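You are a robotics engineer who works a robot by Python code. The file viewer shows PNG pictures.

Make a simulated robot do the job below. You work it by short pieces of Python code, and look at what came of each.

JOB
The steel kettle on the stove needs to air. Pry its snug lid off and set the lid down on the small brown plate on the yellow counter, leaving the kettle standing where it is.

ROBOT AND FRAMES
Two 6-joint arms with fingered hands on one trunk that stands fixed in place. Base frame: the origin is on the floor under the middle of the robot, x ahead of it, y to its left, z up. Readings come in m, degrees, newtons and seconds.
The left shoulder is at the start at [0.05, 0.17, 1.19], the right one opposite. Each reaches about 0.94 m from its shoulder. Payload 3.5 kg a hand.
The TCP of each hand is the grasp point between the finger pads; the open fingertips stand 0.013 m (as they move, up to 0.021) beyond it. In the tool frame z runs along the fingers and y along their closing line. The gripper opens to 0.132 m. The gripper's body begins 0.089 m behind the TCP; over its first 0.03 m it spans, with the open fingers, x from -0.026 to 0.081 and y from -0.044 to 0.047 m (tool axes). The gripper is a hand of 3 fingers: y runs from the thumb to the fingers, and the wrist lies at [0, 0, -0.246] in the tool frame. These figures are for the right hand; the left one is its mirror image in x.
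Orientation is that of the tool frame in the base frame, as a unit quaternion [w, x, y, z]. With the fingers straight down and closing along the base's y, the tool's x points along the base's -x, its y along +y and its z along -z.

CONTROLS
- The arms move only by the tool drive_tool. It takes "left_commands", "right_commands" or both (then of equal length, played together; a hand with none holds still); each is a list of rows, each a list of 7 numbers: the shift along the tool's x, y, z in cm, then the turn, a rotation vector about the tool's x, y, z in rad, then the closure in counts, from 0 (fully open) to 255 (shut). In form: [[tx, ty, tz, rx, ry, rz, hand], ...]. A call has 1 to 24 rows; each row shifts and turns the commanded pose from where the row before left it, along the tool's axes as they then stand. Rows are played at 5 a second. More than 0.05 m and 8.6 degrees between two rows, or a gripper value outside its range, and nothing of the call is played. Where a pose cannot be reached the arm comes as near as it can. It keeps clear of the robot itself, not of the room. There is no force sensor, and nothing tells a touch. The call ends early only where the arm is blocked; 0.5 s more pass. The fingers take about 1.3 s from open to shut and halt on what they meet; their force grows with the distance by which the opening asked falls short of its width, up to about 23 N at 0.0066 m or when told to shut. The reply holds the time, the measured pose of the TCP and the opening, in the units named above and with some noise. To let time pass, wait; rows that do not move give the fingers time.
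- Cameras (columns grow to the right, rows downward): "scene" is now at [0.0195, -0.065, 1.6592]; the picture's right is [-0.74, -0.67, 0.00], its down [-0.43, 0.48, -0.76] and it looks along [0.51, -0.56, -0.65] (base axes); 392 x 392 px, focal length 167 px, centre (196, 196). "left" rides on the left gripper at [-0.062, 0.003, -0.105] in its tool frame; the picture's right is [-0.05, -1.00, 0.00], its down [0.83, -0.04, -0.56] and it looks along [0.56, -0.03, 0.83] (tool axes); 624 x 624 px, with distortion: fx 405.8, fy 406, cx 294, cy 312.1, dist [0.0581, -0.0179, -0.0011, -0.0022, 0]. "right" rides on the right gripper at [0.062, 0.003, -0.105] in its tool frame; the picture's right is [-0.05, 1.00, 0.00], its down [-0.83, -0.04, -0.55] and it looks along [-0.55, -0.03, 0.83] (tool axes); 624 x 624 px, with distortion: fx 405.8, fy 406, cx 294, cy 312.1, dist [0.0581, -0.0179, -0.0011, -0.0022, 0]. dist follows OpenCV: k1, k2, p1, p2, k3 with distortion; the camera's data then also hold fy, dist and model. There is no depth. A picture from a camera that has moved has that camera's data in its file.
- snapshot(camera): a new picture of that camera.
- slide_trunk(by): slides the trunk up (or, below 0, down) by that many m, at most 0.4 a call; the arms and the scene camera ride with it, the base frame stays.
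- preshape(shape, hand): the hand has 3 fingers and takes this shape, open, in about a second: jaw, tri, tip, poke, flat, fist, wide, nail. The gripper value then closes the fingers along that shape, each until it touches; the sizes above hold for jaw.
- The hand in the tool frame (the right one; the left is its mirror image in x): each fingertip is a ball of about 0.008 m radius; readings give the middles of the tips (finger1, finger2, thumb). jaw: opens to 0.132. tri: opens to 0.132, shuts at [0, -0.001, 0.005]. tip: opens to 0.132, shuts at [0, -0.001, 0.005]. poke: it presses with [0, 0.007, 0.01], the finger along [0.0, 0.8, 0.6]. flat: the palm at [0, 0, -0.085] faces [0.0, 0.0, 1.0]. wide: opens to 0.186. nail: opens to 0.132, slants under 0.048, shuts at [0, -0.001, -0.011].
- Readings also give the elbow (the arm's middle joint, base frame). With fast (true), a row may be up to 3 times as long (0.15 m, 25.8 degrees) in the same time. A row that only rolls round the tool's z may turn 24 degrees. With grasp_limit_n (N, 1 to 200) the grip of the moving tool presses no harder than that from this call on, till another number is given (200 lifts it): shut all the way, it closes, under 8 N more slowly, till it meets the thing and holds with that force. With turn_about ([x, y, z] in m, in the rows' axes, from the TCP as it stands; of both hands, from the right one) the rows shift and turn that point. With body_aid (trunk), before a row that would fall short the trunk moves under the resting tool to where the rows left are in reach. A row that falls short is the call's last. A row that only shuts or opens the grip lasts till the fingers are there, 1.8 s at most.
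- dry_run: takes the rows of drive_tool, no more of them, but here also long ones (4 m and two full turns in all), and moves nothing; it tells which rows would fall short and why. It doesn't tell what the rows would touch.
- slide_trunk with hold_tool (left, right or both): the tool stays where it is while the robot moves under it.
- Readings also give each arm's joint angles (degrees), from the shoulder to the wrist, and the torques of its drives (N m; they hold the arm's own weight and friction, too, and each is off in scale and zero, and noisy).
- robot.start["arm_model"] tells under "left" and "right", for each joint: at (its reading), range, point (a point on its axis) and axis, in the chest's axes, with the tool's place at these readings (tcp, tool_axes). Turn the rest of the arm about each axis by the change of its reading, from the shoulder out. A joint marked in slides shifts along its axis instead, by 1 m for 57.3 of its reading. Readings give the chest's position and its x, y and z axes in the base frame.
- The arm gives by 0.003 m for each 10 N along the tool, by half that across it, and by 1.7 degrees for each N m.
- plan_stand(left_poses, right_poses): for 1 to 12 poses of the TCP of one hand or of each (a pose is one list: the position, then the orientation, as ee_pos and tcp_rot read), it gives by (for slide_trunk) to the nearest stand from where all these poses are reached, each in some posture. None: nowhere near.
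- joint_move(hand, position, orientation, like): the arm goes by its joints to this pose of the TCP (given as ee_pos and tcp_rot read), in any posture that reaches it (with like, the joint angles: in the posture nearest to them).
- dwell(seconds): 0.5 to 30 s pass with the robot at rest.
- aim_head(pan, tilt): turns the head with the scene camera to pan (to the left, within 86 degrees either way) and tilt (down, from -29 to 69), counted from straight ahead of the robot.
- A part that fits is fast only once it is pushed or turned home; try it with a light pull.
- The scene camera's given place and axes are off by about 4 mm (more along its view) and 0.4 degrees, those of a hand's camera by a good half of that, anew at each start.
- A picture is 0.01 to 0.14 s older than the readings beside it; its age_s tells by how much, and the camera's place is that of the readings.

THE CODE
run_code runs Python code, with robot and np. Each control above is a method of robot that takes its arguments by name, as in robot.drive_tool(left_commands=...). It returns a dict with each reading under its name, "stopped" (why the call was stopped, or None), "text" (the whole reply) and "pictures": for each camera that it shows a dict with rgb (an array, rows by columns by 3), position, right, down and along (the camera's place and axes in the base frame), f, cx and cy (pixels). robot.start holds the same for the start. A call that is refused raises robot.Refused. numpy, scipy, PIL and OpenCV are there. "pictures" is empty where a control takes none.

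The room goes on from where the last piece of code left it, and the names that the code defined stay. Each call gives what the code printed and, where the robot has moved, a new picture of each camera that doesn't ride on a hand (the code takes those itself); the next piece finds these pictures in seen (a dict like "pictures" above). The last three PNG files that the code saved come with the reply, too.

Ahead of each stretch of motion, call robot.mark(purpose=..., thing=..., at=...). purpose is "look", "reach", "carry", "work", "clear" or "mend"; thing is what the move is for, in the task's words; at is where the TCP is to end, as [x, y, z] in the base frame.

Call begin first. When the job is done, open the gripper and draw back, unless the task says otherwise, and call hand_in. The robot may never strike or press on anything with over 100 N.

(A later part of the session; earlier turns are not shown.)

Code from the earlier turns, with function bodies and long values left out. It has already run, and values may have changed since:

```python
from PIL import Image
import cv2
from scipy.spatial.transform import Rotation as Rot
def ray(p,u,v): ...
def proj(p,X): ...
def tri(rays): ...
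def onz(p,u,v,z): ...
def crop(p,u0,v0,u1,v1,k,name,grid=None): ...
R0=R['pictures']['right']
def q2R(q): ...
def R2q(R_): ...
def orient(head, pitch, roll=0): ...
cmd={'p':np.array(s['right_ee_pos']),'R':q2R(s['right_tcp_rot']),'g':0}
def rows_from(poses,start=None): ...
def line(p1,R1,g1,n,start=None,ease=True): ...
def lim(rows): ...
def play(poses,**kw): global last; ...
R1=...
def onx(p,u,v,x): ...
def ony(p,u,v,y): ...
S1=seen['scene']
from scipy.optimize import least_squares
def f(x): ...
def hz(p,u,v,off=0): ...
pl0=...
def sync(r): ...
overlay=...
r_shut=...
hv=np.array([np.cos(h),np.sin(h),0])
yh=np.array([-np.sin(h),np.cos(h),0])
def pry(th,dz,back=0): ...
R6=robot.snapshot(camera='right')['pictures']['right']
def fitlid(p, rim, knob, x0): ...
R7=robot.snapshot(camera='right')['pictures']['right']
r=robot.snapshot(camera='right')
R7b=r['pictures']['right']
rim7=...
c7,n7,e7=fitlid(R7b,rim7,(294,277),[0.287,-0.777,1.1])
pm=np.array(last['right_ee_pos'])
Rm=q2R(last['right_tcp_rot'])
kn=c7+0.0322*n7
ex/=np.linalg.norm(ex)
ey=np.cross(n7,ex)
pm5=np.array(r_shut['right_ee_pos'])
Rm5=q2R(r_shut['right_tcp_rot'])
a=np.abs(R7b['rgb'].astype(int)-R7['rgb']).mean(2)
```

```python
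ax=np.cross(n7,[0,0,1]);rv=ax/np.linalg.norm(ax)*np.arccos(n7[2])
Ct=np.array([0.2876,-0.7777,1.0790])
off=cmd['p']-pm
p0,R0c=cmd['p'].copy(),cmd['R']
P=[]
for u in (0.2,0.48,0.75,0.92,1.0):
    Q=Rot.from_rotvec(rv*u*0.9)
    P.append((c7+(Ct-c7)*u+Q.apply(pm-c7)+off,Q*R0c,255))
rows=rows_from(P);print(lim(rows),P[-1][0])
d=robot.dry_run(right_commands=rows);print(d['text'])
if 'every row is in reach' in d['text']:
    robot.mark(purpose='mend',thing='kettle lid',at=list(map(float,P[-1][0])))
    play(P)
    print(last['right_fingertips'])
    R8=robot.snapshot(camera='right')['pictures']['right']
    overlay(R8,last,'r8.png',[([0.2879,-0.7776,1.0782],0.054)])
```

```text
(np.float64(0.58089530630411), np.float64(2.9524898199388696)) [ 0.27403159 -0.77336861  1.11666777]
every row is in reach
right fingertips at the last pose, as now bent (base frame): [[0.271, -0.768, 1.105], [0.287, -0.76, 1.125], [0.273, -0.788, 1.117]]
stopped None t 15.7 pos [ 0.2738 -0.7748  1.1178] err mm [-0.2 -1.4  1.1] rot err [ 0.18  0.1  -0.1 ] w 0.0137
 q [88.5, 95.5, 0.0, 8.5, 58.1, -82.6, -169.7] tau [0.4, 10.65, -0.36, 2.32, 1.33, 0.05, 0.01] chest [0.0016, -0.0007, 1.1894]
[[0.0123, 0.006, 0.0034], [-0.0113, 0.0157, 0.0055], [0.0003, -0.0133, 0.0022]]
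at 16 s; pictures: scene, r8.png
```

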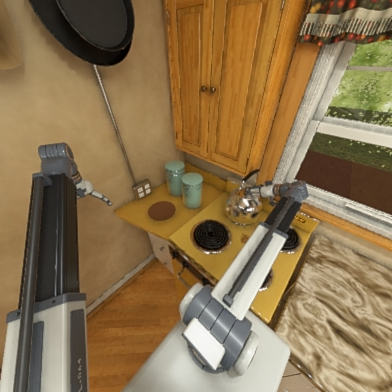

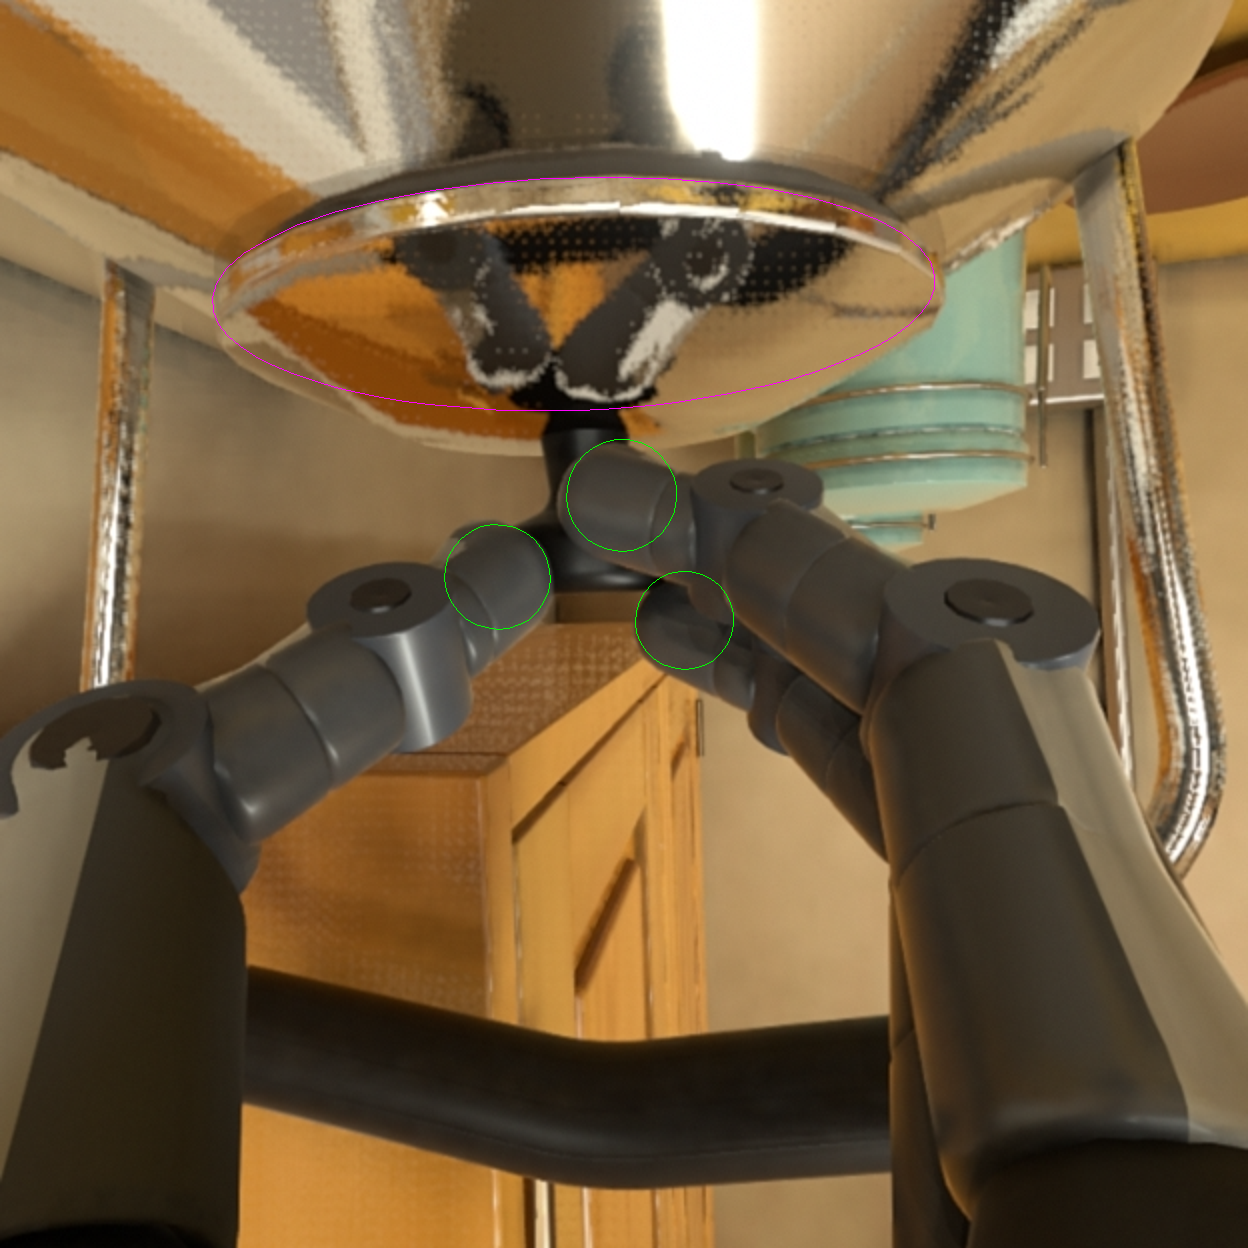

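```python
sync(last)
p1=cmd['p']+[0,0,-0.0025]
Rg2=orient(-4,55);z2=Rg2.apply([0,0,1])
G2=np.array([0.2872,-0.7776,1.1085])-0.005*z2
P=[(p1,cmd['R'],255),(p1,cmd['R'],255),(p1,cmd['R'],165)]
P+=line(G2,Rg2,165,6,start={'p':p1,'R':cmd['R'],'g':165})
rows=rows_from(P);print(lim(rows),G2)
d=robot.dry_run(right_commands=rows);print(d['text'])
if 'every row is in reach' in d['text']:
    robot.mark(purpose='mend',thing='kettle lid',at=list(map(float,G2)))
    play(P)
    print(last['right_fingertips'])
    R9=robot.snapshot(camera='right')['pictures']['right']
    overlay(R9,last,'r9.png',[([0.2879,-0.7776,1.0782],0.054),([0.2872,-0.7776,1.113],0.0146),([0.2872,-0.7776,1.108],0.0146)])
```

```text
(np.float64(0.24999999999999464), np.float64(5.235921167958715)) [ 0.2843391  -0.77739995  1.11259576]
every row is in reach
right fingertips at the last pose, as now bent (base frame): [[0.276, -0.771, 1.103], [0.298, -0.762, 1.115], [0.284, -0.79, 1.111]]
stopped None t 19.0 pos [ 0.2834 -0.7762  1.1117] err mm [-0.9  1.2 -0.9] rot err [-0.07 -0.05  0.01] w 0.0464
 q [81.2, 101.8, 0.0, 11.2, 34.0, -92.4, -163.0] tau [0.89, 9.99, -0.56, 4.22, -0.09, 0.26, -0.04] chest [0.0017, -0.0002, 1.1894]
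[[0.0126, 0.0326, 0.0053], [-0.0124, 0.0324, 0.0049], [-0.0003, -0.0313, 0.004]]
at 19 s; pictures: scene, r9.png
```

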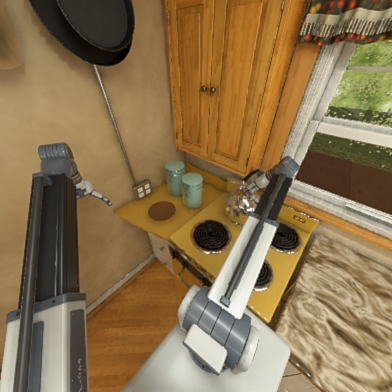

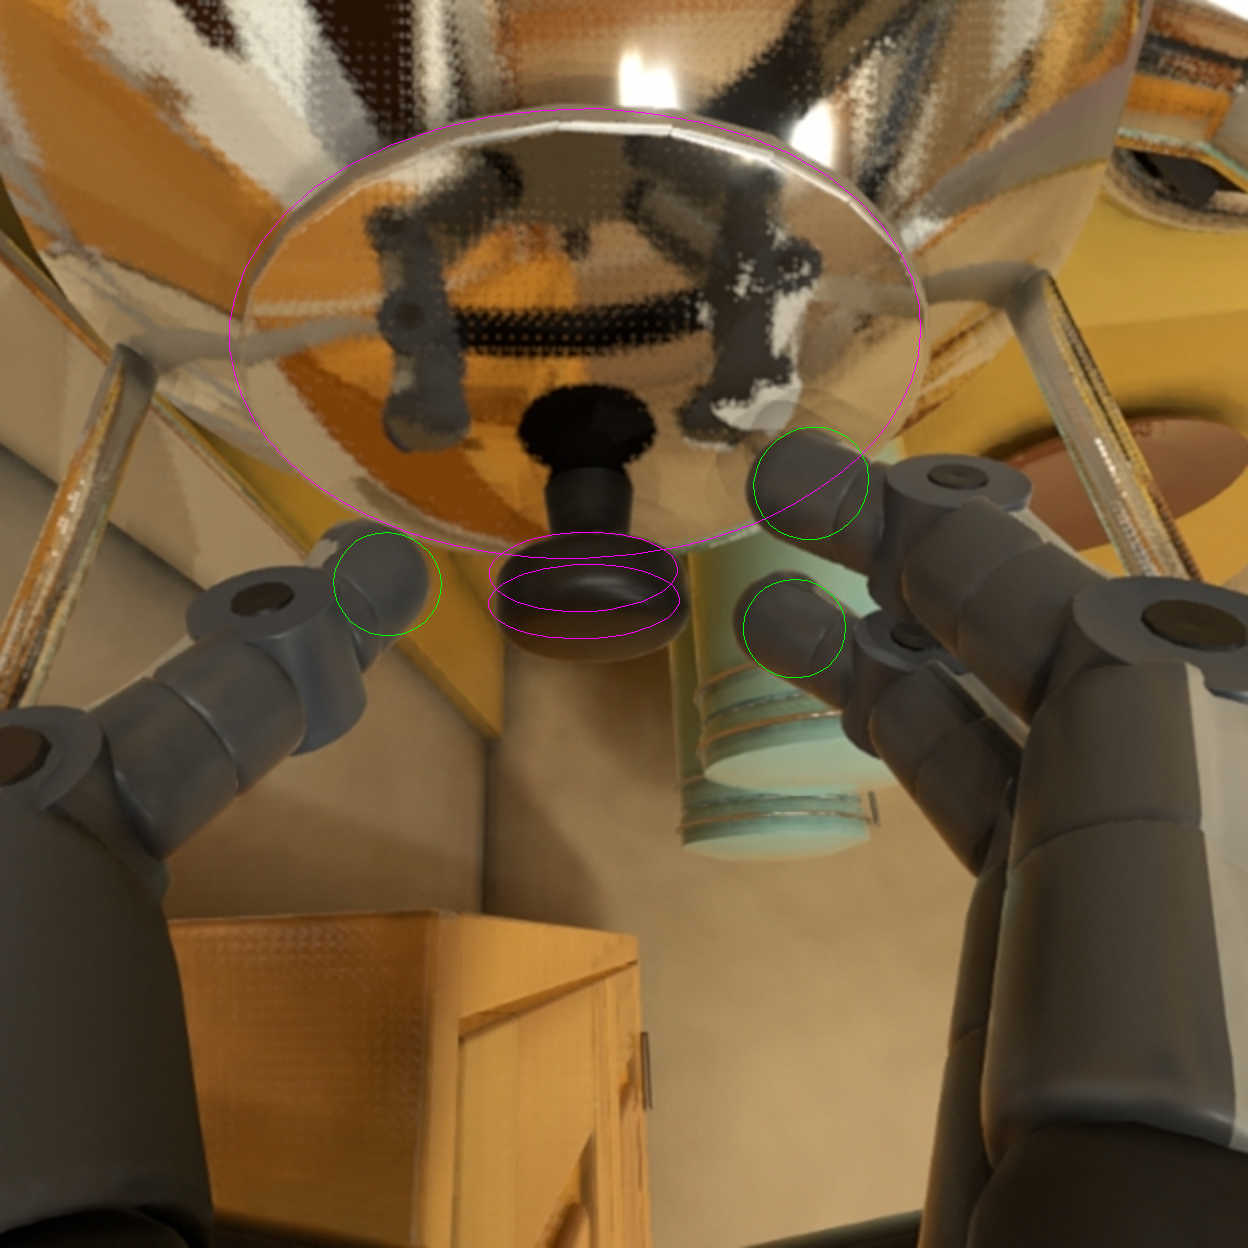

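```python
crop(R9,105,40,485,345,3,'l9.png',10)
rim9=[(119,166),(127,138),(147,110),(180,85),(225,68),(278,63),(336,66),(386,79),(424,99),(452,127),(464,157),(461,186),(445,214),(125,200),(148,232),(180,253),(238,274),(345,273)]
c9,n9,e9=fitlid(R9,rim9,(296.3,298),[0.287,-0.777,1.08]);print(c9,n9,e9)
pm=np.array(last['right_ee_pos']);Rm=q2R(last['right_tcp_rot'])
for z in (1.1105,1.1115):
    k=onz(R9,296.3,298,z);print(k,Rm.inv().apply(k-pm))
o_,d_=ray(R9,247.7,299);_,d2=ray(R9,345,299);dist=0.02927/2/np.sin(np.arccos(d_@d2)/2)
_,dk=ray(R9,296.3,298);k=o_+dk*dist;print('by size',k,Rm.inv().apply(k-pm))
```

```text
[ 0.28875261 -0.77651272  1.07849534] [ 0.01192163 -0.00672337  0.99990633] 0.0003775687375947923
[ 0.28964017 -0.7764085   1.1105    ] [-0.0044183   0.00022713  0.0045662 ]
[ 0.28732971 -0.7761894   1.1115    ] [-0.00309361  0.00028398  0.00241488]
by size [ 0.28507071 -0.77597518  1.11247773] [-0.00179844  0.00033957  0.00031147]
at 19 s; pictures: l9.png
```

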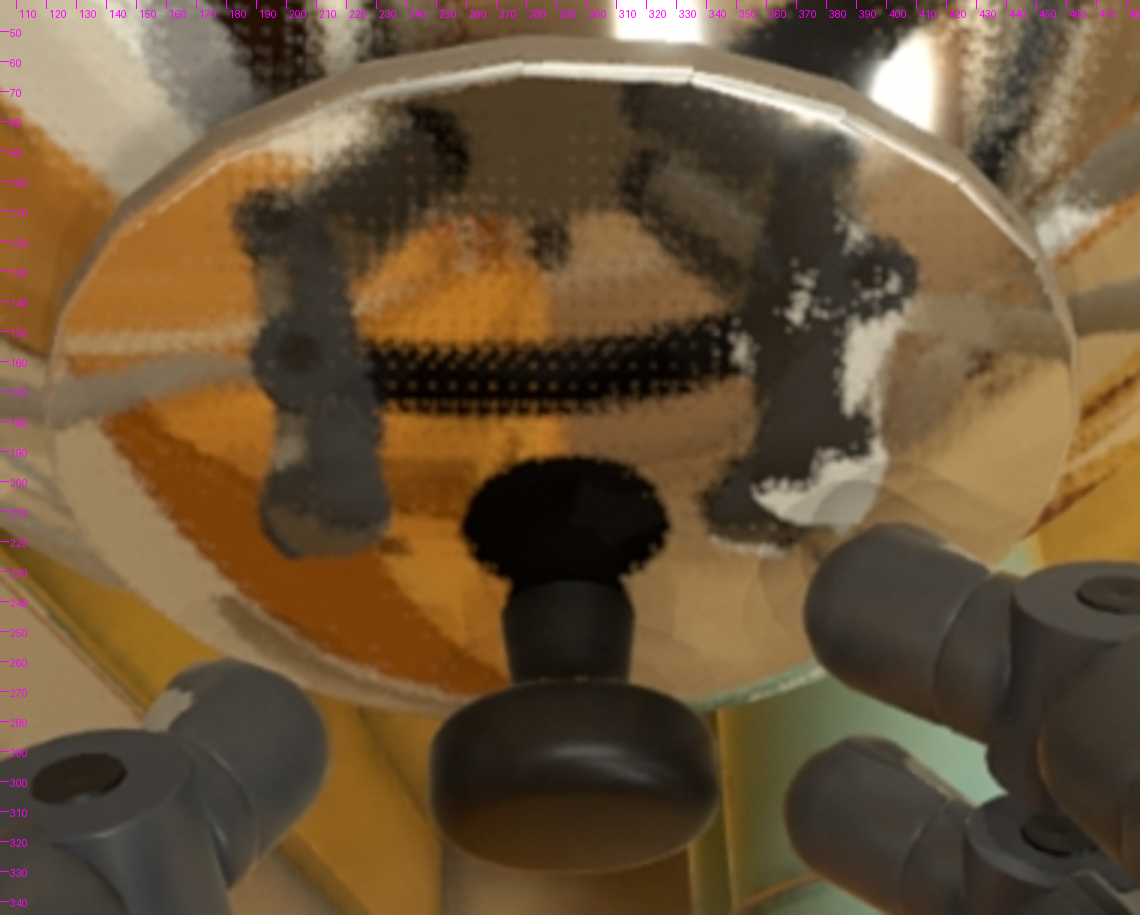

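```python
sync(last)
G2=cmd['p']+[0.002,0,0.0028]
robot.mark(purpose='reach',thing='kettle lid',at=list(map(float,G2)))
P=[(cmd['p']+[0.001,0,0.0014],cmd['R'],165),(G2,cmd['R'],165),(G2,cmd['R'],165),(G2,cmd['R'],212),(G2,cmd['R'],212)]
play(P)
print(last['right_fingertips'])
R10=robot.snapshot(camera='right')['pictures']['right']
overlay(R10,last,'r10.png',[([0.2879,-0.7776,1.0782],0.054)])
```

```text
stopped None t 21.1 pos [ 0.2864 -0.7769  1.1142] err mm [ 1.  -0.7 -0.3] rot err [-0.33 -0.1  -0.1 ] w 0.025
 q [81.0, 102.0, 0.0, 11.2, 34.1, -92.1, -162.9] tau [-0.08, 11.23, -0.54, 3.61, 0.88, -0.23, 0.07] chest [0.0016, -0.0007, 1.1894]
[[0.012, 0.0169, 0.0043], [-0.0117, 0.0188, 0.0037], [0.0004, -0.0178, 0.0021]]
at 21 s; pictures: scene, r10.png
```

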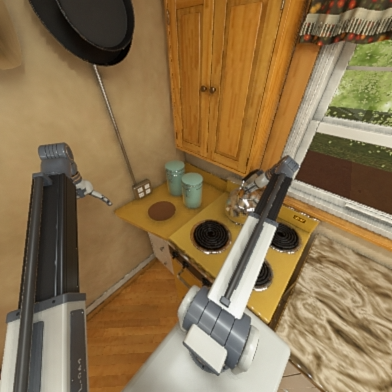

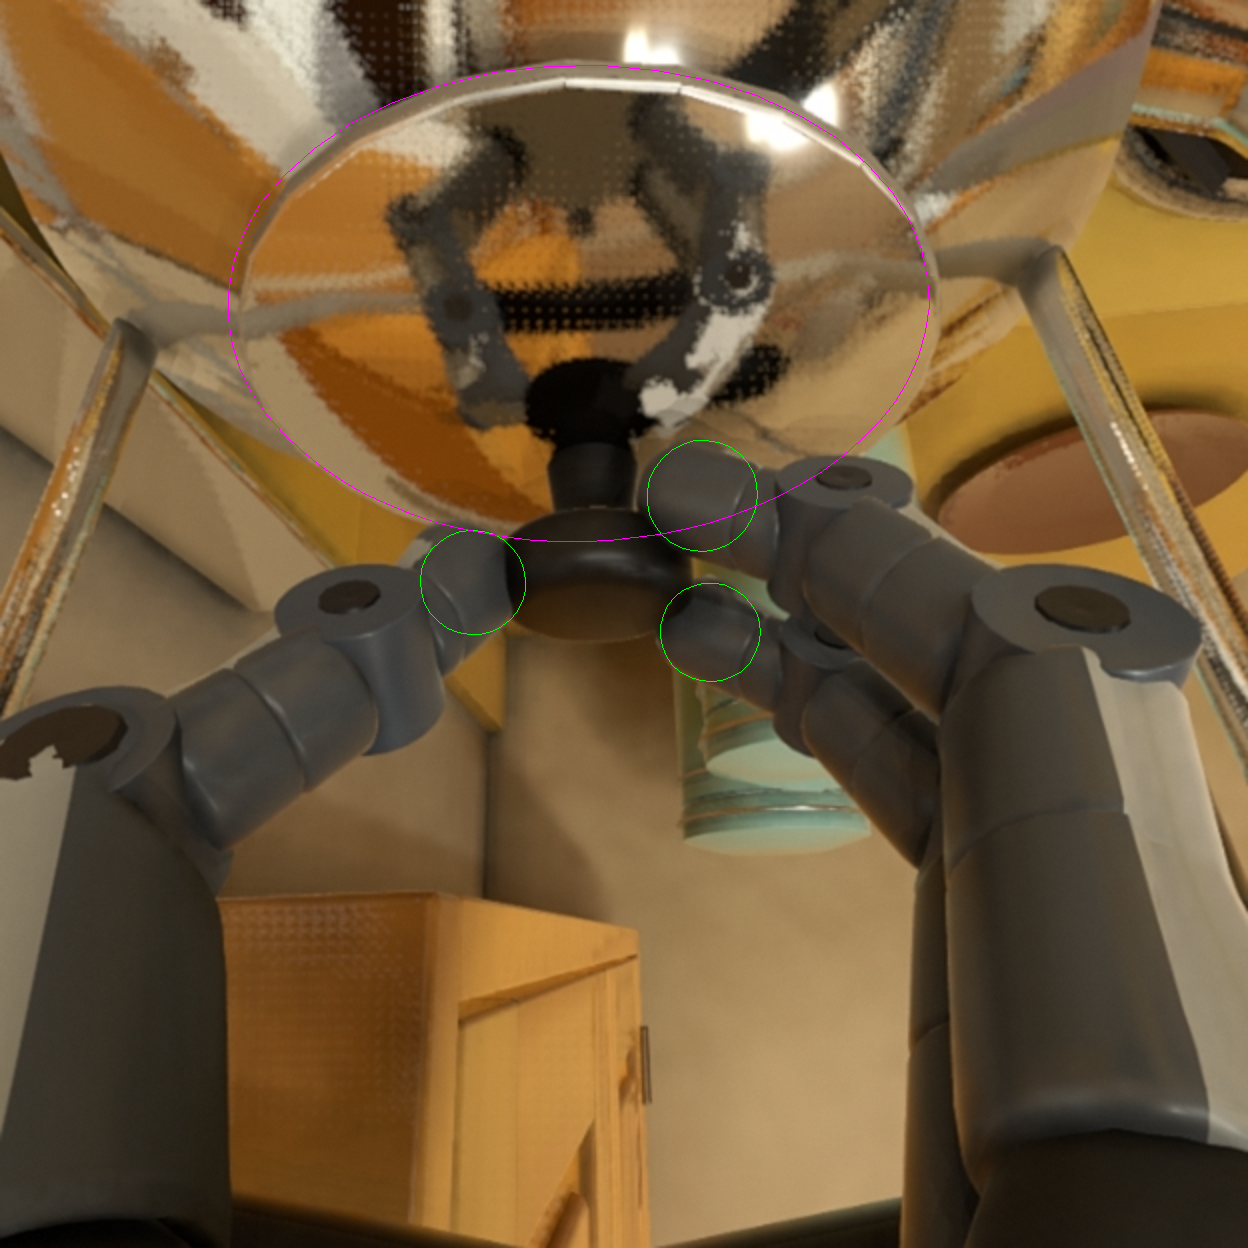

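```python
tgt=cmd['p']+[-0.002,0,0.012]
robot.mark(purpose='work',thing='kettle lid',at=list(map(float,tgt)))
play(line(tgt,cmd['R'],212,5))
print(last['right_fingertips'])
R11=robot.snapshot(camera='right')['pictures']['right']
overlay(R11,last,'r11.png',[([0.2879,-0.7776,1.076],0.054)])
print(proj(R11,[[0.2899,-0.6985,1.057],[0.3126,-0.8046,1.1563]])*2)
```

```text
stopped None t 22.6 pos [ 0.2842 -0.7772  1.1264] err mm [ 0.8 -1.  -0.1] rot err [-0.22 -0.1  -0.07] w 0.0247
 q [81.2, 103.1, 0.0, 11.3, 34.1, -93.2, -162.3] tau [0.34, 11.46, -0.38, 5.03, 0.86, 0.07, 0.01] chest [0.0017, -0.0007, 1.1893]
[[0.0119, 0.0178, 0.0042], [-0.0123, 0.0195, 0.0055], [0.0003, -0.0194, 0.0024]]
[[1031.56343683  202.43986508]
 [ 451.19687298  824.28658844]]
at 23 s; pictures: scene, r11.png
```

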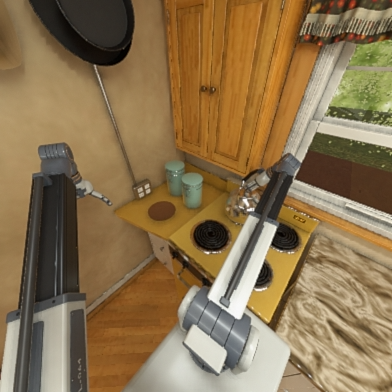

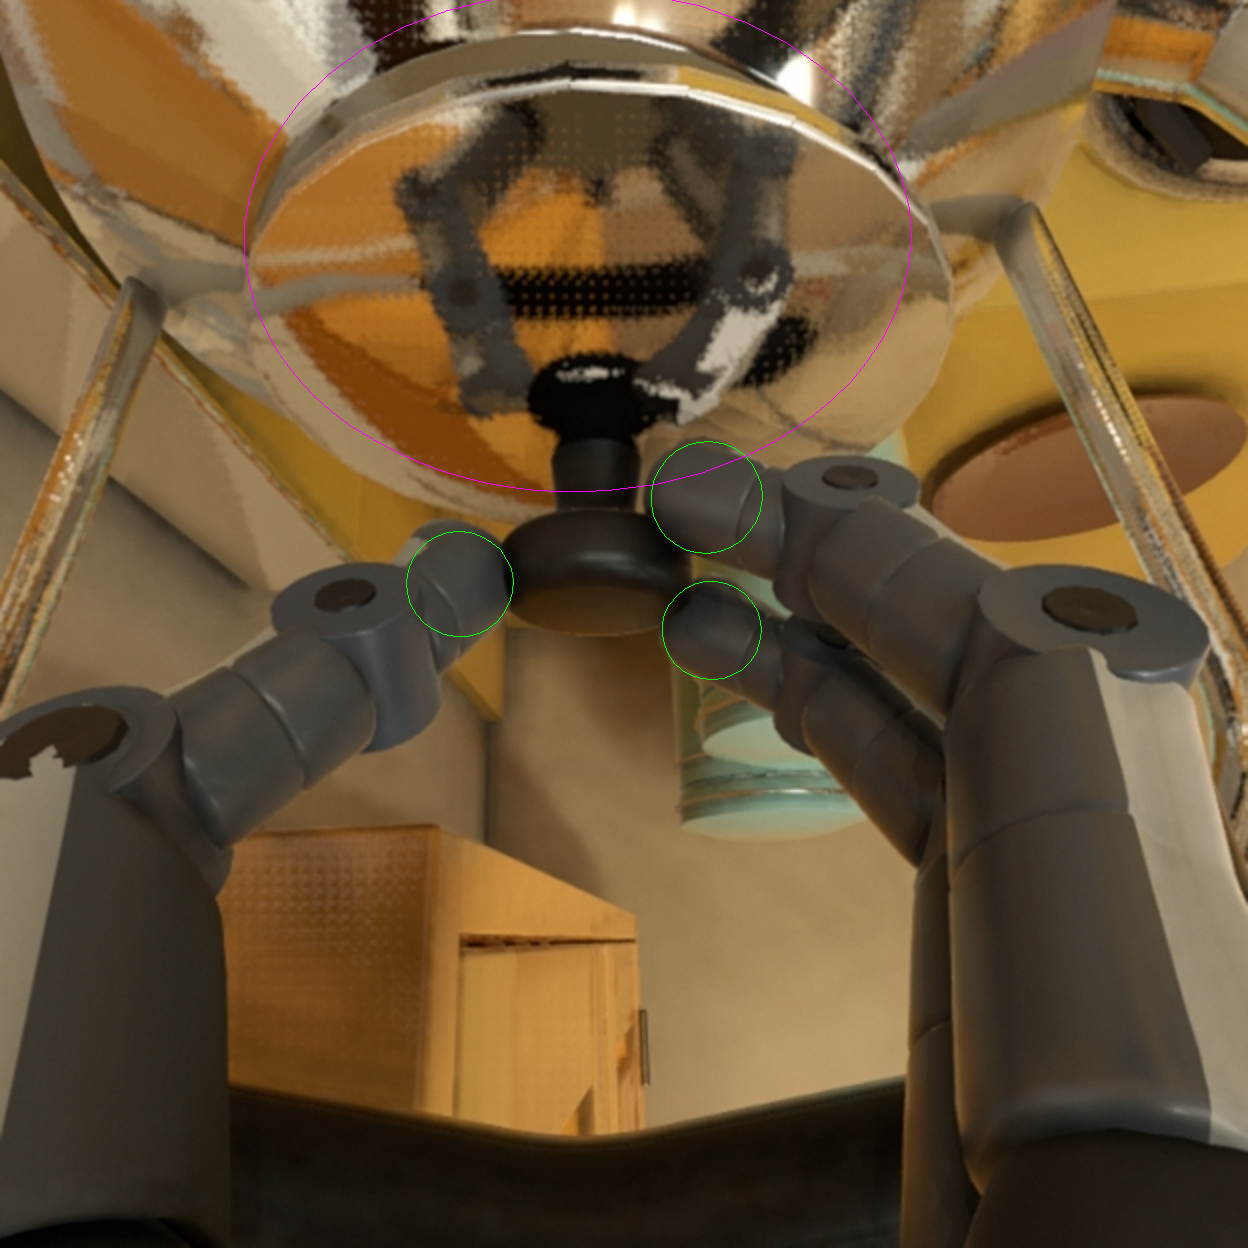

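```python
crop(R11,455,180,624,290,7,'pl11.png',10)
# spout tip
print('spout tip on handle plane',onx(R1,452,178,0.2945),onx(R1,412,207,0.2935))
# canisters: tops seen from S1 and R0
print('can near top',tri([ray(S1,191.8,178.3),ray(R0,117,396)]))
print('can far top',tri([ray(S1,174.3,165.3),ray(R0,140,548)]))
print('can near top R9',tri([ray(R11,402,369),ray(R0,117,396)]))
print('near can base edge',onz(R0,219,275,0.88),onz(R0,160,226,0.88))
rimp11=[(465.5,252),(468,241),(480,229),(500,216),(525,205),(565,197.5),(590,197.5),(612,204),(623,215),(619,230),(603,245),(580,258),(540,267),(505,271),(480,268)]
def f(x):
    r=[]
    for p,pts in((R0,pl0),(R11,rimp11)):
        for u,v in pts:
            X=onz(p,u,v,x[2]);r.append(np.hypot(*(X[:2]-x[:2]))-x[3])
    return r
o=least_squares(f,[0.69,-0.48,0.89,0.09]);print('plate',o.x,np.std(o.fun))
```

```text
spout tip on handle plane [ 0.2945     -0.60552553  1.07664546] [ 0.2935     -0.63163144  1.0708319 ]
can near top (array([ 0.56985248, -0.63801599,  1.11602956]), [0.004536931098795862, 0.00453693109879573])
can far top (array([ 0.77972286, -0.68619569,  1.09873308]), [0.004083241484281817, 0.004083241484281886])
can near top R9 (array([ 0.62598669, -0.68512965,  1.06478885]), [0.01343017670491232, 0.013430176704912545])
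near can base edge [ 0.60881873 -0.6185941   0.88      ] [ 0.54691499 -0.67178702  0.88      ]
plate [ 0.69326914 -0.48449021  0.89180949  0.09291693] 0.0043093557119073325
at 23 s; pictures: pl11.png
```

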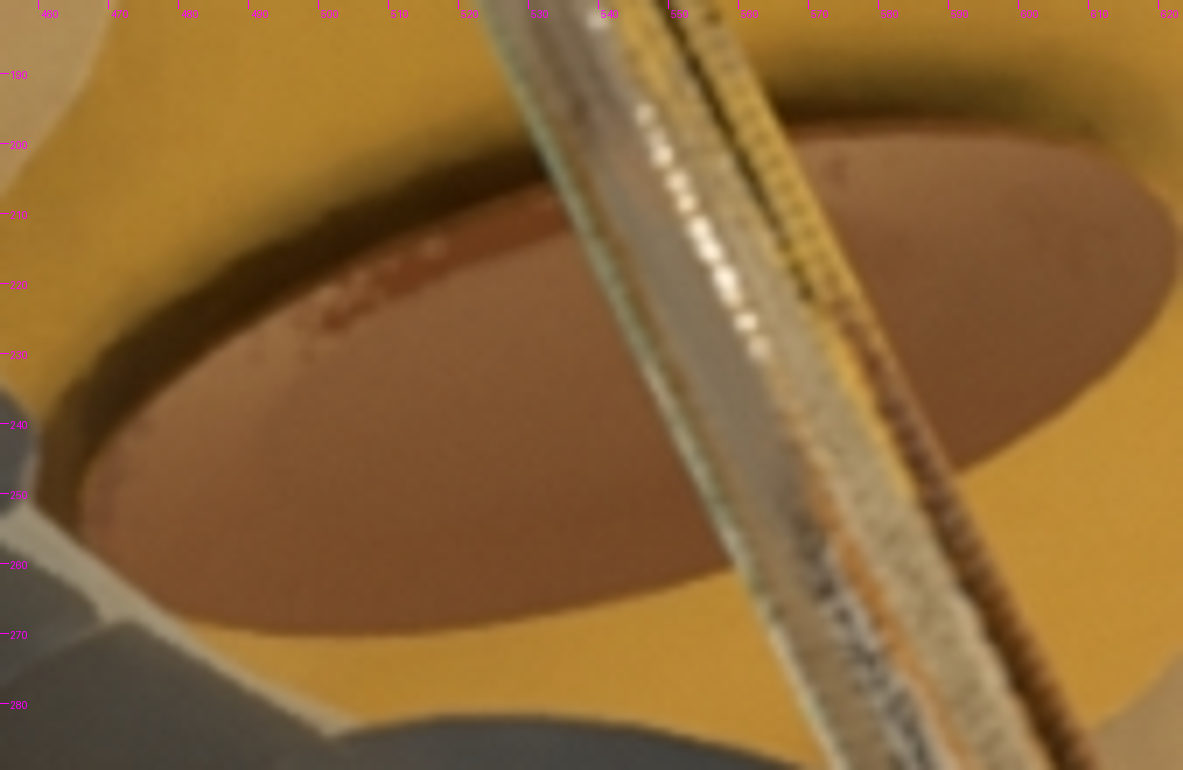

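```python
from scipy.interpolate import CubicSpline
def spline(W,n,ramp=0.22):
    W=np.array(W,float);sd=np.r_[0,np.cumsum(np.linalg.norm(np.diff(W,axis=0),axis=1))]
    cs=CubicSpline(sd,W,bc_type='natural');t=np.linspace(0,sd[-1],2000);X=cs(t);L_=np.r_[0,np.cumsum(np.linalg.norm(np.diff(X,axis=0),axis=1))]
    u=np.linspace(0,1,2000);v=np.minimum(1,0.15+0.85*np.minimum(u,1-u)/ramp);q=np.cumsum(v);q=(q-q[0])/(q[-1]-q[0])
    ss=np.interp(np.arange(1,n+1)/n,u,q)
    return cs(np.interp(ss*L_[-1],L_,t)),ss
sync(last)
A=cmd['p'].copy()
W1=[A,[0.247,-0.776,1.140],[0.208,-0.760,1.156],[0.195,-0.70,1.167],[0.222,-0.62,1.172]]
W2=[W1[-1],[0.305,-0.567,1.168],[0.42,-0.525,1.135],[0.55,-0.497,1.065],[0.655,-0.486,1.0],[0.689,-0.484,0.965]]
X,ss=spline(W1+W2[1:],24,0.24)
Rend=orient(-10,55);rv=(cmd['R'].inv()*Rend).as_rotvec()
P=[(x,cmd['R']*Rot.from_rotvec(rv*min(1,u*4)),212) for x,u in zip(X,ss)]
print(np.round(X,3));rows=rows_from(P);print(lim(rows))
d=robot.dry_run(right_commands=rows);print(d['text'])
for nm,p in(('10',R10),('11',R11)): crop(p,220,200,400,340,5,'g%s.png'%nm,10)
```

```text
[[ 0.275 -0.777  1.13 ]
 [ 0.261 -0.777  1.135]
 [ 0.241 -0.775  1.142]
 [ 0.217 -0.767  1.152]
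 [ 0.198 -0.742  1.161]
 [ 0.195 -0.703  1.167]
 [ 0.201 -0.663  1.17 ]
 [ 0.218 -0.626  1.172]
 [ 0.247 -0.597  1.172]
 [ 0.283 -0.577  1.17 ]
 [ 0.32  -0.561  1.166]
 [ 0.358 -0.546  1.157]
 [ 0.395 -0.533  1.145]
 [ 0.431 -0.522  1.13 ]
 [ 0.467 -0.512  1.111]
 [ 0.502 -0.505  1.092]
 [ 0.538 -0.499  1.072]
 [ 0.574 -0.494  1.052]
 [ 0.608 -0.49   1.033]
 [ 0.636 -0.487  1.015]
 [ 0.657 -0.486  0.998]
 [ 0.672 -0.485  0.983]
 [ 0.683 -0.484  0.972]
 [ 0.689 -0.484  0.965]]
(np.float64(4.114810476782309), np.float64(1.246880888672135))
every row is in reach
right fingertips at the last pose, as now bent (base frame): [[0.683, -0.464, 0.954], [0.704, -0.465, 0.967], [0.686, -0.502, 0.961]]
at 23 s; pictures: scene, g10.png, g11.png
```

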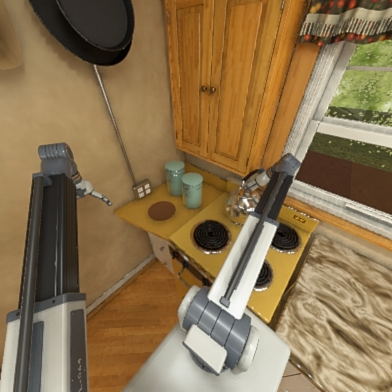

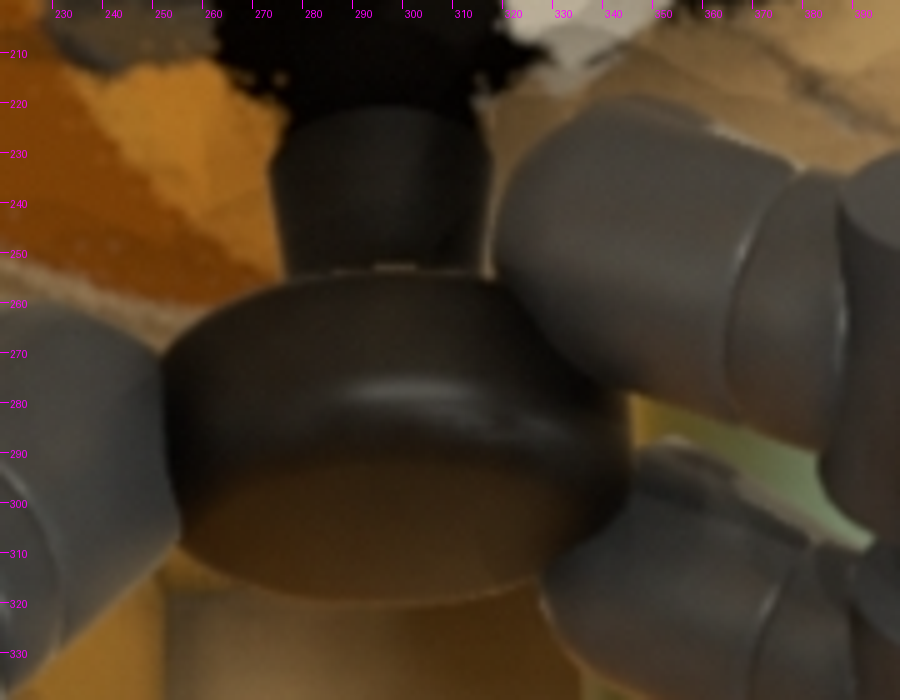

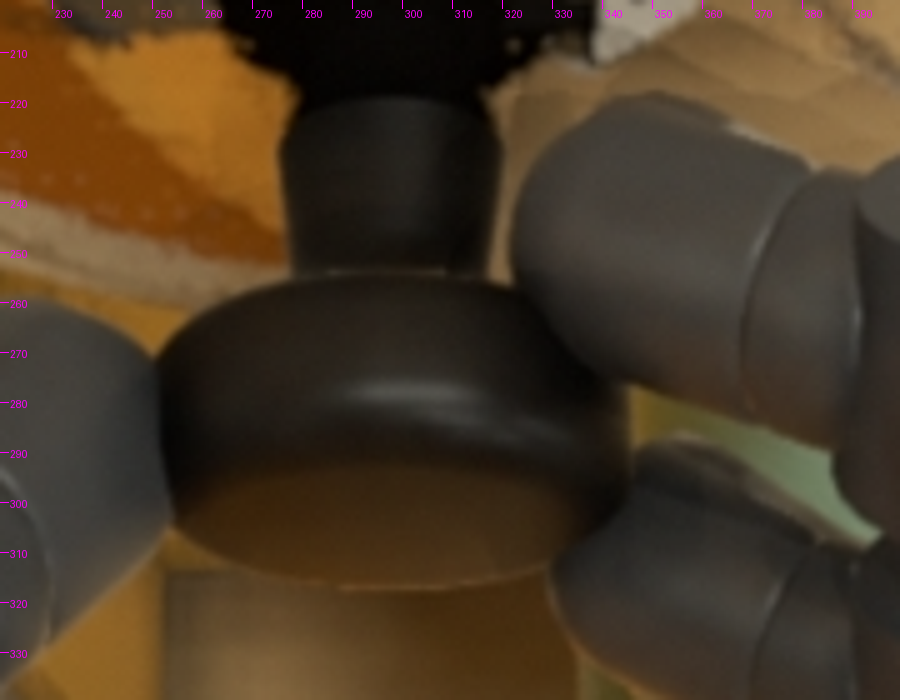

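```python
robot.mark(purpose='carry',thing='kettle lid',at=[0.691,-0.484,0.917])
X,ss=spline([A,[0.247,-0.776,1.140],[0.205,-0.760,1.157]],6,0.3)
P=[(x,cmd['R']*Rot.from_rotvec(rv*u),212) for x,u in zip(X,ss)]
play(P)
print(last['right_fingertips'])
R12=robot.snapshot(camera='right')['pictures']['right']
def knobshift(a,b):
    T=cv2.cvtColor(a['rgb'],cv2.COLOR_RGB2GRAY)[258:312,262:318];I=cv2.cvtColor(b['rgb'],cv2.COLOR_RGB2GRAY)[238:332,242:338]
    m=cv2.matchTemplate(I,T,cv2.TM_CCOEFF_NORMED);_,mx,_,loc=cv2.minMaxLoc(m);return loc[0]-20,loc[1]-20,mx
sh=knobshift(R11,R12);print('knob shift',sh)
overlay(R12,last,'r12.png')
if last['stopped'] is None and abs(sh[0])<=3 and abs(sh[1])<=3 and sh[2]>0.7 and last['right_gripper_width']>0.0235:
    X,ss=spline([cmd['p'],[0.197,-0.70,1.167],[0.222,-0.62,1.172]]+W2[1:],23,0.2)
    P=[(x,cmd['R'],212) for x in X]
    rows=rows_from(P);print(lim(rows),X[:,0].min())
    d=robot.dry_run(right_commands=rows);print(d['text'])
    if 'every row is in reach' in d['text']:
        play(P);print(last['right_fingertips'])
        R13=robot.snapshot(camera='right')['pictures']['right']
        print('knob shift',knobshift(R11,R13))
        overlay(R13,last,'r13.png',[([0.693,-0.484,0.892],0.091)])
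```

```text
stopped None t 24.3 pos [ 0.2034 -0.7591  1.1575] err mm [-1.6  0.9  0.5] rot err [0.19 0.19 0.31] w 0.0235
 q [88.5, 106.9, 0.0, 9.7, 34.4, -97.6, -161.2] tau [0.24, 10.5, -0.49, 5.93, 0.79, 0.02, 0.02] chest [0.0016, -0.0007, 1.1893]
[[0.0117, 0.0178, 0.0055], [-0.0123, 0.0195, 0.0055], [0.0003, -0.0194, 0.0024]]
knob shift (-1, -1, 0.8830622434616089)
at 24 s; pictures: scene, r12.png
```

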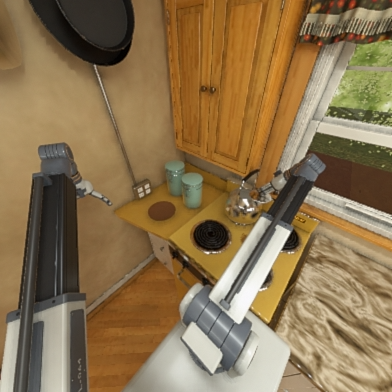

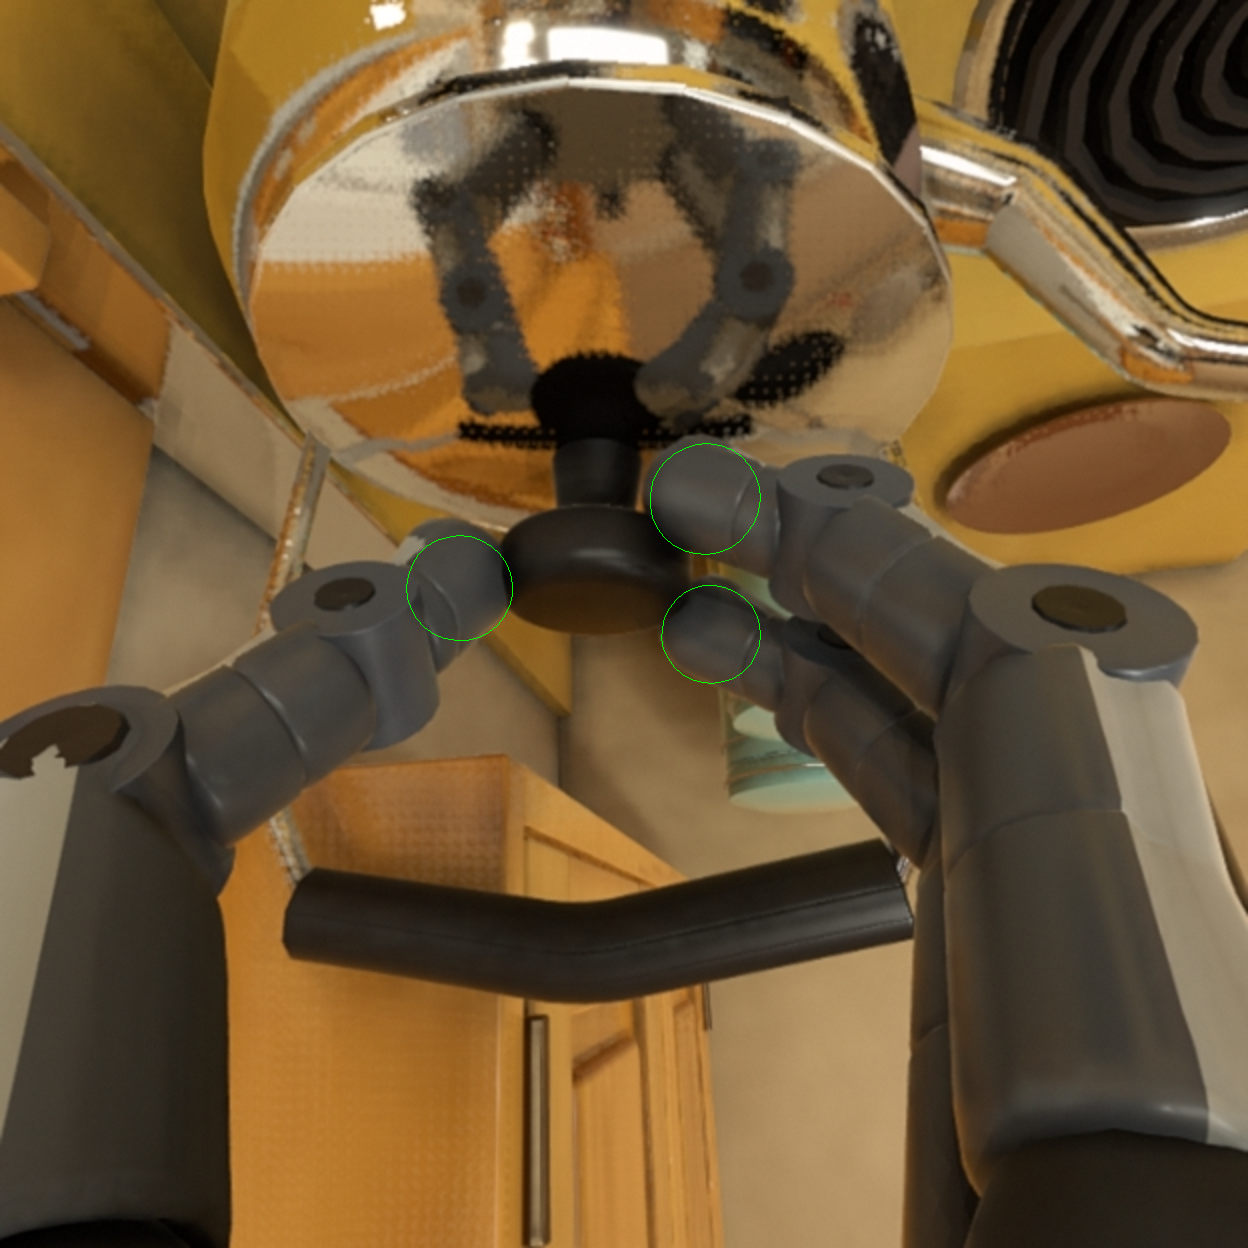

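```python
sync(last)
X,ss=spline([cmd['p'],[0.199,-0.70,1.167],[0.224,-0.62,1.172]]+W2[1:],22,0.2)
P=[(x,cmd['R'],212) for x in X]
rows=rows_from(P);print(lim(rows),X[:,0].min())
d=robot.dry_run(right_commands=rows);print(d['text'])
if 'every row is in reach' in d['text']:
    robot.mark(purpose='carry',thing='kettle lid',at=[0.691,-0.484,0.917])
    play(P);print(last['right_fingertips'])
    R13=robot.snapshot(camera='right')['pictures']['right']
    print('knob shift',knobshift(R11,R13))
    overlay(R13,last,'r13.png',[([0.693,-0.484,0.892],0.091)])
```

```text
(np.float64(3.8025835070700977), np.float64(0.0)) 0.1988960739100563
every row is in reach
right fingertips at the last pose, as now bent (base frame): [[0.687, -0.468, 0.953], [0.707, -0.469, 0.967], [0.69, -0.506, 0.962]]
stopped None t 29.9 pos [ 0.6902 -0.4849  0.9634] err mm [ 1.2 -0.9 -1.6] rot err [-0.11  0.01 -0.03] w 0.0215
 q [30.3, 87.8, 0.0, 9.1, 14.1, -55.6, -115.2] tau [0.72, 11.02, -0.43, -0.06, 0.52, 0.5, -0.02] chest [0.0004, -0.0015, 1.1904]
[[0.0121, 0.0185, 0.0053], [-0.0114, 0.02, 0.0061], [-0.0002, -0.0199, 0.0038]]
knob shift (-6, -4, 0.7363601326942444)
at 30 s; pictures: scene, r13.png
```

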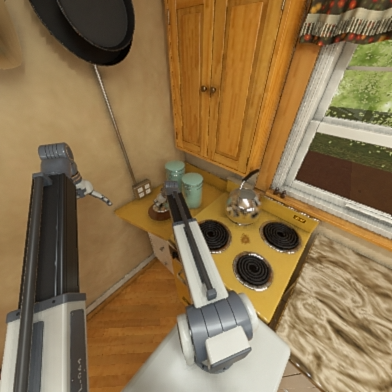

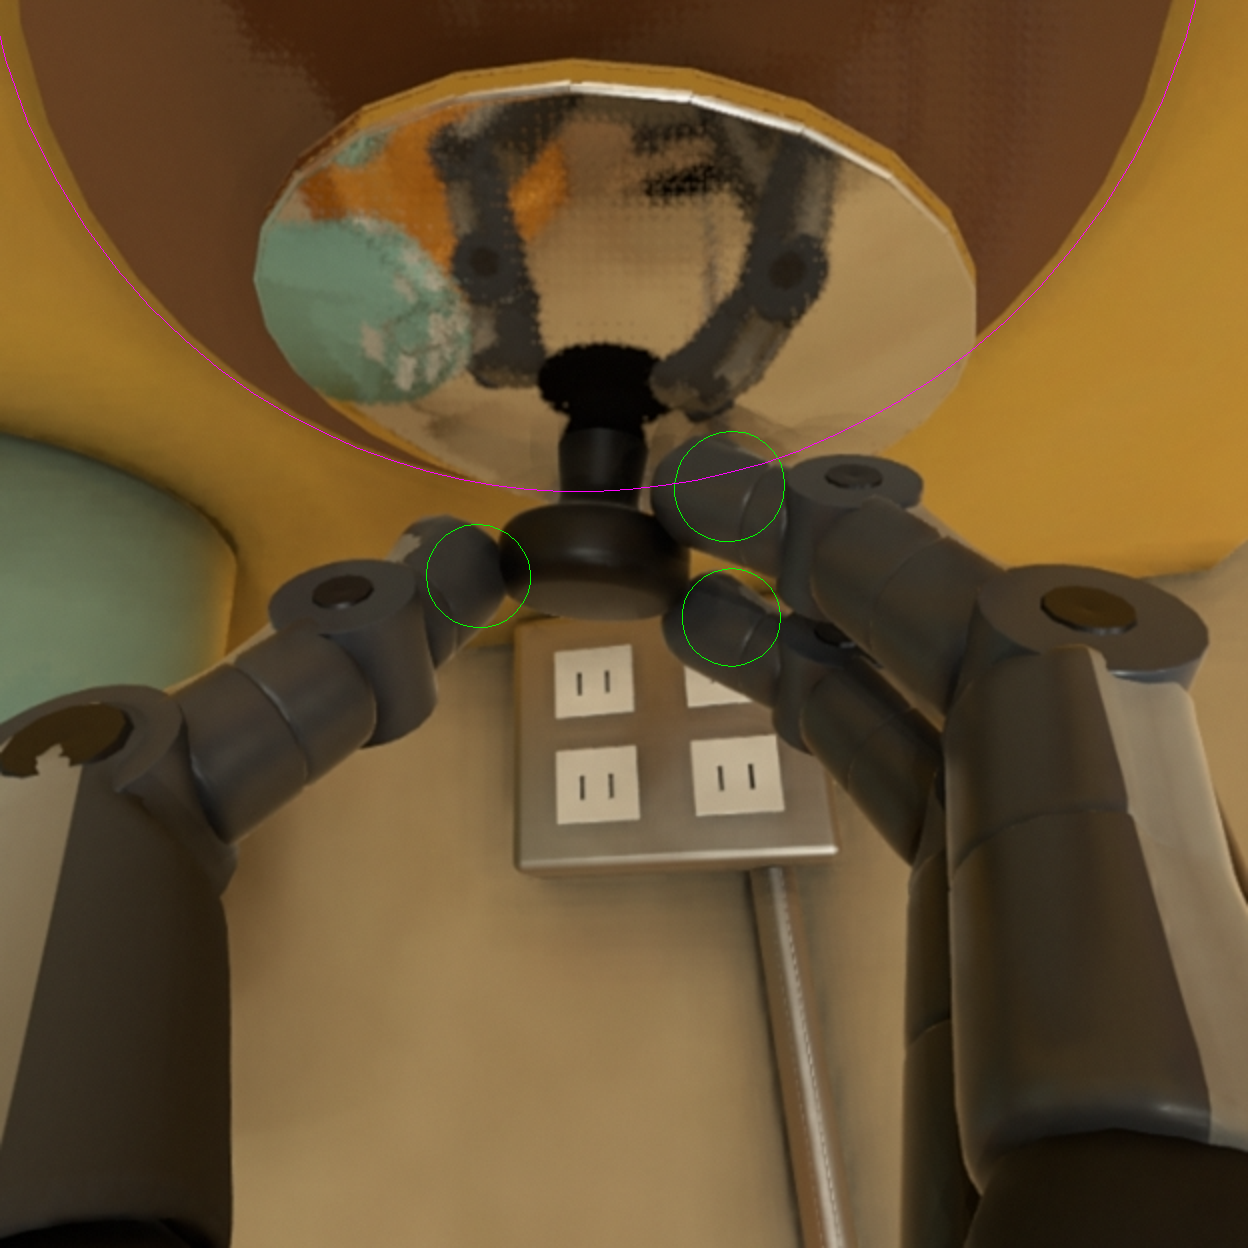

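```python
rimp13=[(10,3),(17,40),(31,80),(55,120),(90,159),(130,190),(180,217),(225,238),(490,168),(520,138),(548,100),(570,55),(584,8)]
# refine on the colour edge
def refine(p,pts,cen):
    im=p['rgb'].astype(float);from scipy.ndimage import map_coordinates
    g=im[...,1];out=[]
    for u,v in pts:
        d=np.array([u,v])-np.array(cen,float);d/=np.linalg.norm(d);t=np.arange(-8,8.01,.25)
        pr=map_coordinates(g,[v+d[1]*t,u+d[0]*t],order=1,mode='nearest');gr=np.convolve(np.gradient(pr),np.ones(5)/5,'same');k=np.argmax(gr)
        out.append(tuple(np.array([u,v])+d*t[k]))
    return out
a13=refine(R13,rimp13,(295,-20));a0=refine(R0,pl0[5:],(337,328))+pl0[:5]
def f(x):
    r=[]
    for p,pts in((R0,a0),(R13,a13)):
        for u,v in pts:
            X=onz(p,u,v,x[2]);r.append(np.hypot(*(X[:2]-x[:2]))-x[3])
    return r
o=least_squares(f,[0.69,-0.48,0.89,0.09],loss='soft_l1',f_scale=0.001);print('plate',o.x,np.std(o.fun));plate=o.x
rim13=[(127.5,138),(136,106),(153,84),(183,62),(230,49),(286,43),(345,48),(401,65),(445,87),(475,117),(487,146),(487,170),(476,196),(457,220),(132,162),(145,182),(170,205),(210,227)]
c13,n13,e13=fitlid(R13,rim13,(297.5,280),[0.69,-0.484,0.93]);print('lid',c13,n13,e13,np.degrees(np.arccos(n13[2])))
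# the plate's well from above
well=[(292,330),(298,305),(335,288),(370,300),(381,325),(370,352),(335,366),(303,355)]
for z in (0.875,0.88,0.885):
    X=np.array([onz(R0,u,v,z)[:2] for u,v in well]);oo=least_squares(lambda x:np.linalg.norm(X-x[:2],axis=1)-x[2],[0.69,-0.48,0.05]);print(z,oo.x)
print('outlet',tri([ray(R13,297,340.5),ray(R0,307,458)]),tri([ray(R13,298.5,392),ray(R0,308,485)]),tri([ray(R13,369,387.5),ray(R0,348,484)]))
print('counter corner',tri([ray(R13,606,283),ray(R0,474,448)]))
crop(R13,100,15,510,330,3,'l13.png',10)
```

```text
plate [ 0.69791763 -0.48479056  0.88689375  0.09210019] 0.0011637199634520017
lid [ 0.68883641 -0.48253754  0.92769982] [ 0.11336531 -0.14975746  0.98220212] 0.0006030922717777749 10.825998698157408
0.875 [ 0.69765384 -0.48283392  0.05958676]
0.88 [ 0.69398043 -0.48326246  0.05887875]
0.885 [ 0.69030703 -0.483691    0.05817073]
outlet (array([ 0.90550027, -0.52898383,  0.91030079]), [0.000774805543871537, 0.0007748055438714809]) (array([ 0.90499064, -0.52886145,  0.95421   ]), [0.0009958611841517802, 0.0009958611841518151]) (array([ 0.90637457, -0.47278976,  0.95394182]), [0.000476592106054853, 0.00047659210605487356])
counter corner (array([ 0.9513692 , -0.26393525,  0.8681471 ]), [0.003342647695869565, 0.0033426476958693693])
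at 30 s; pictures: l13.png
```

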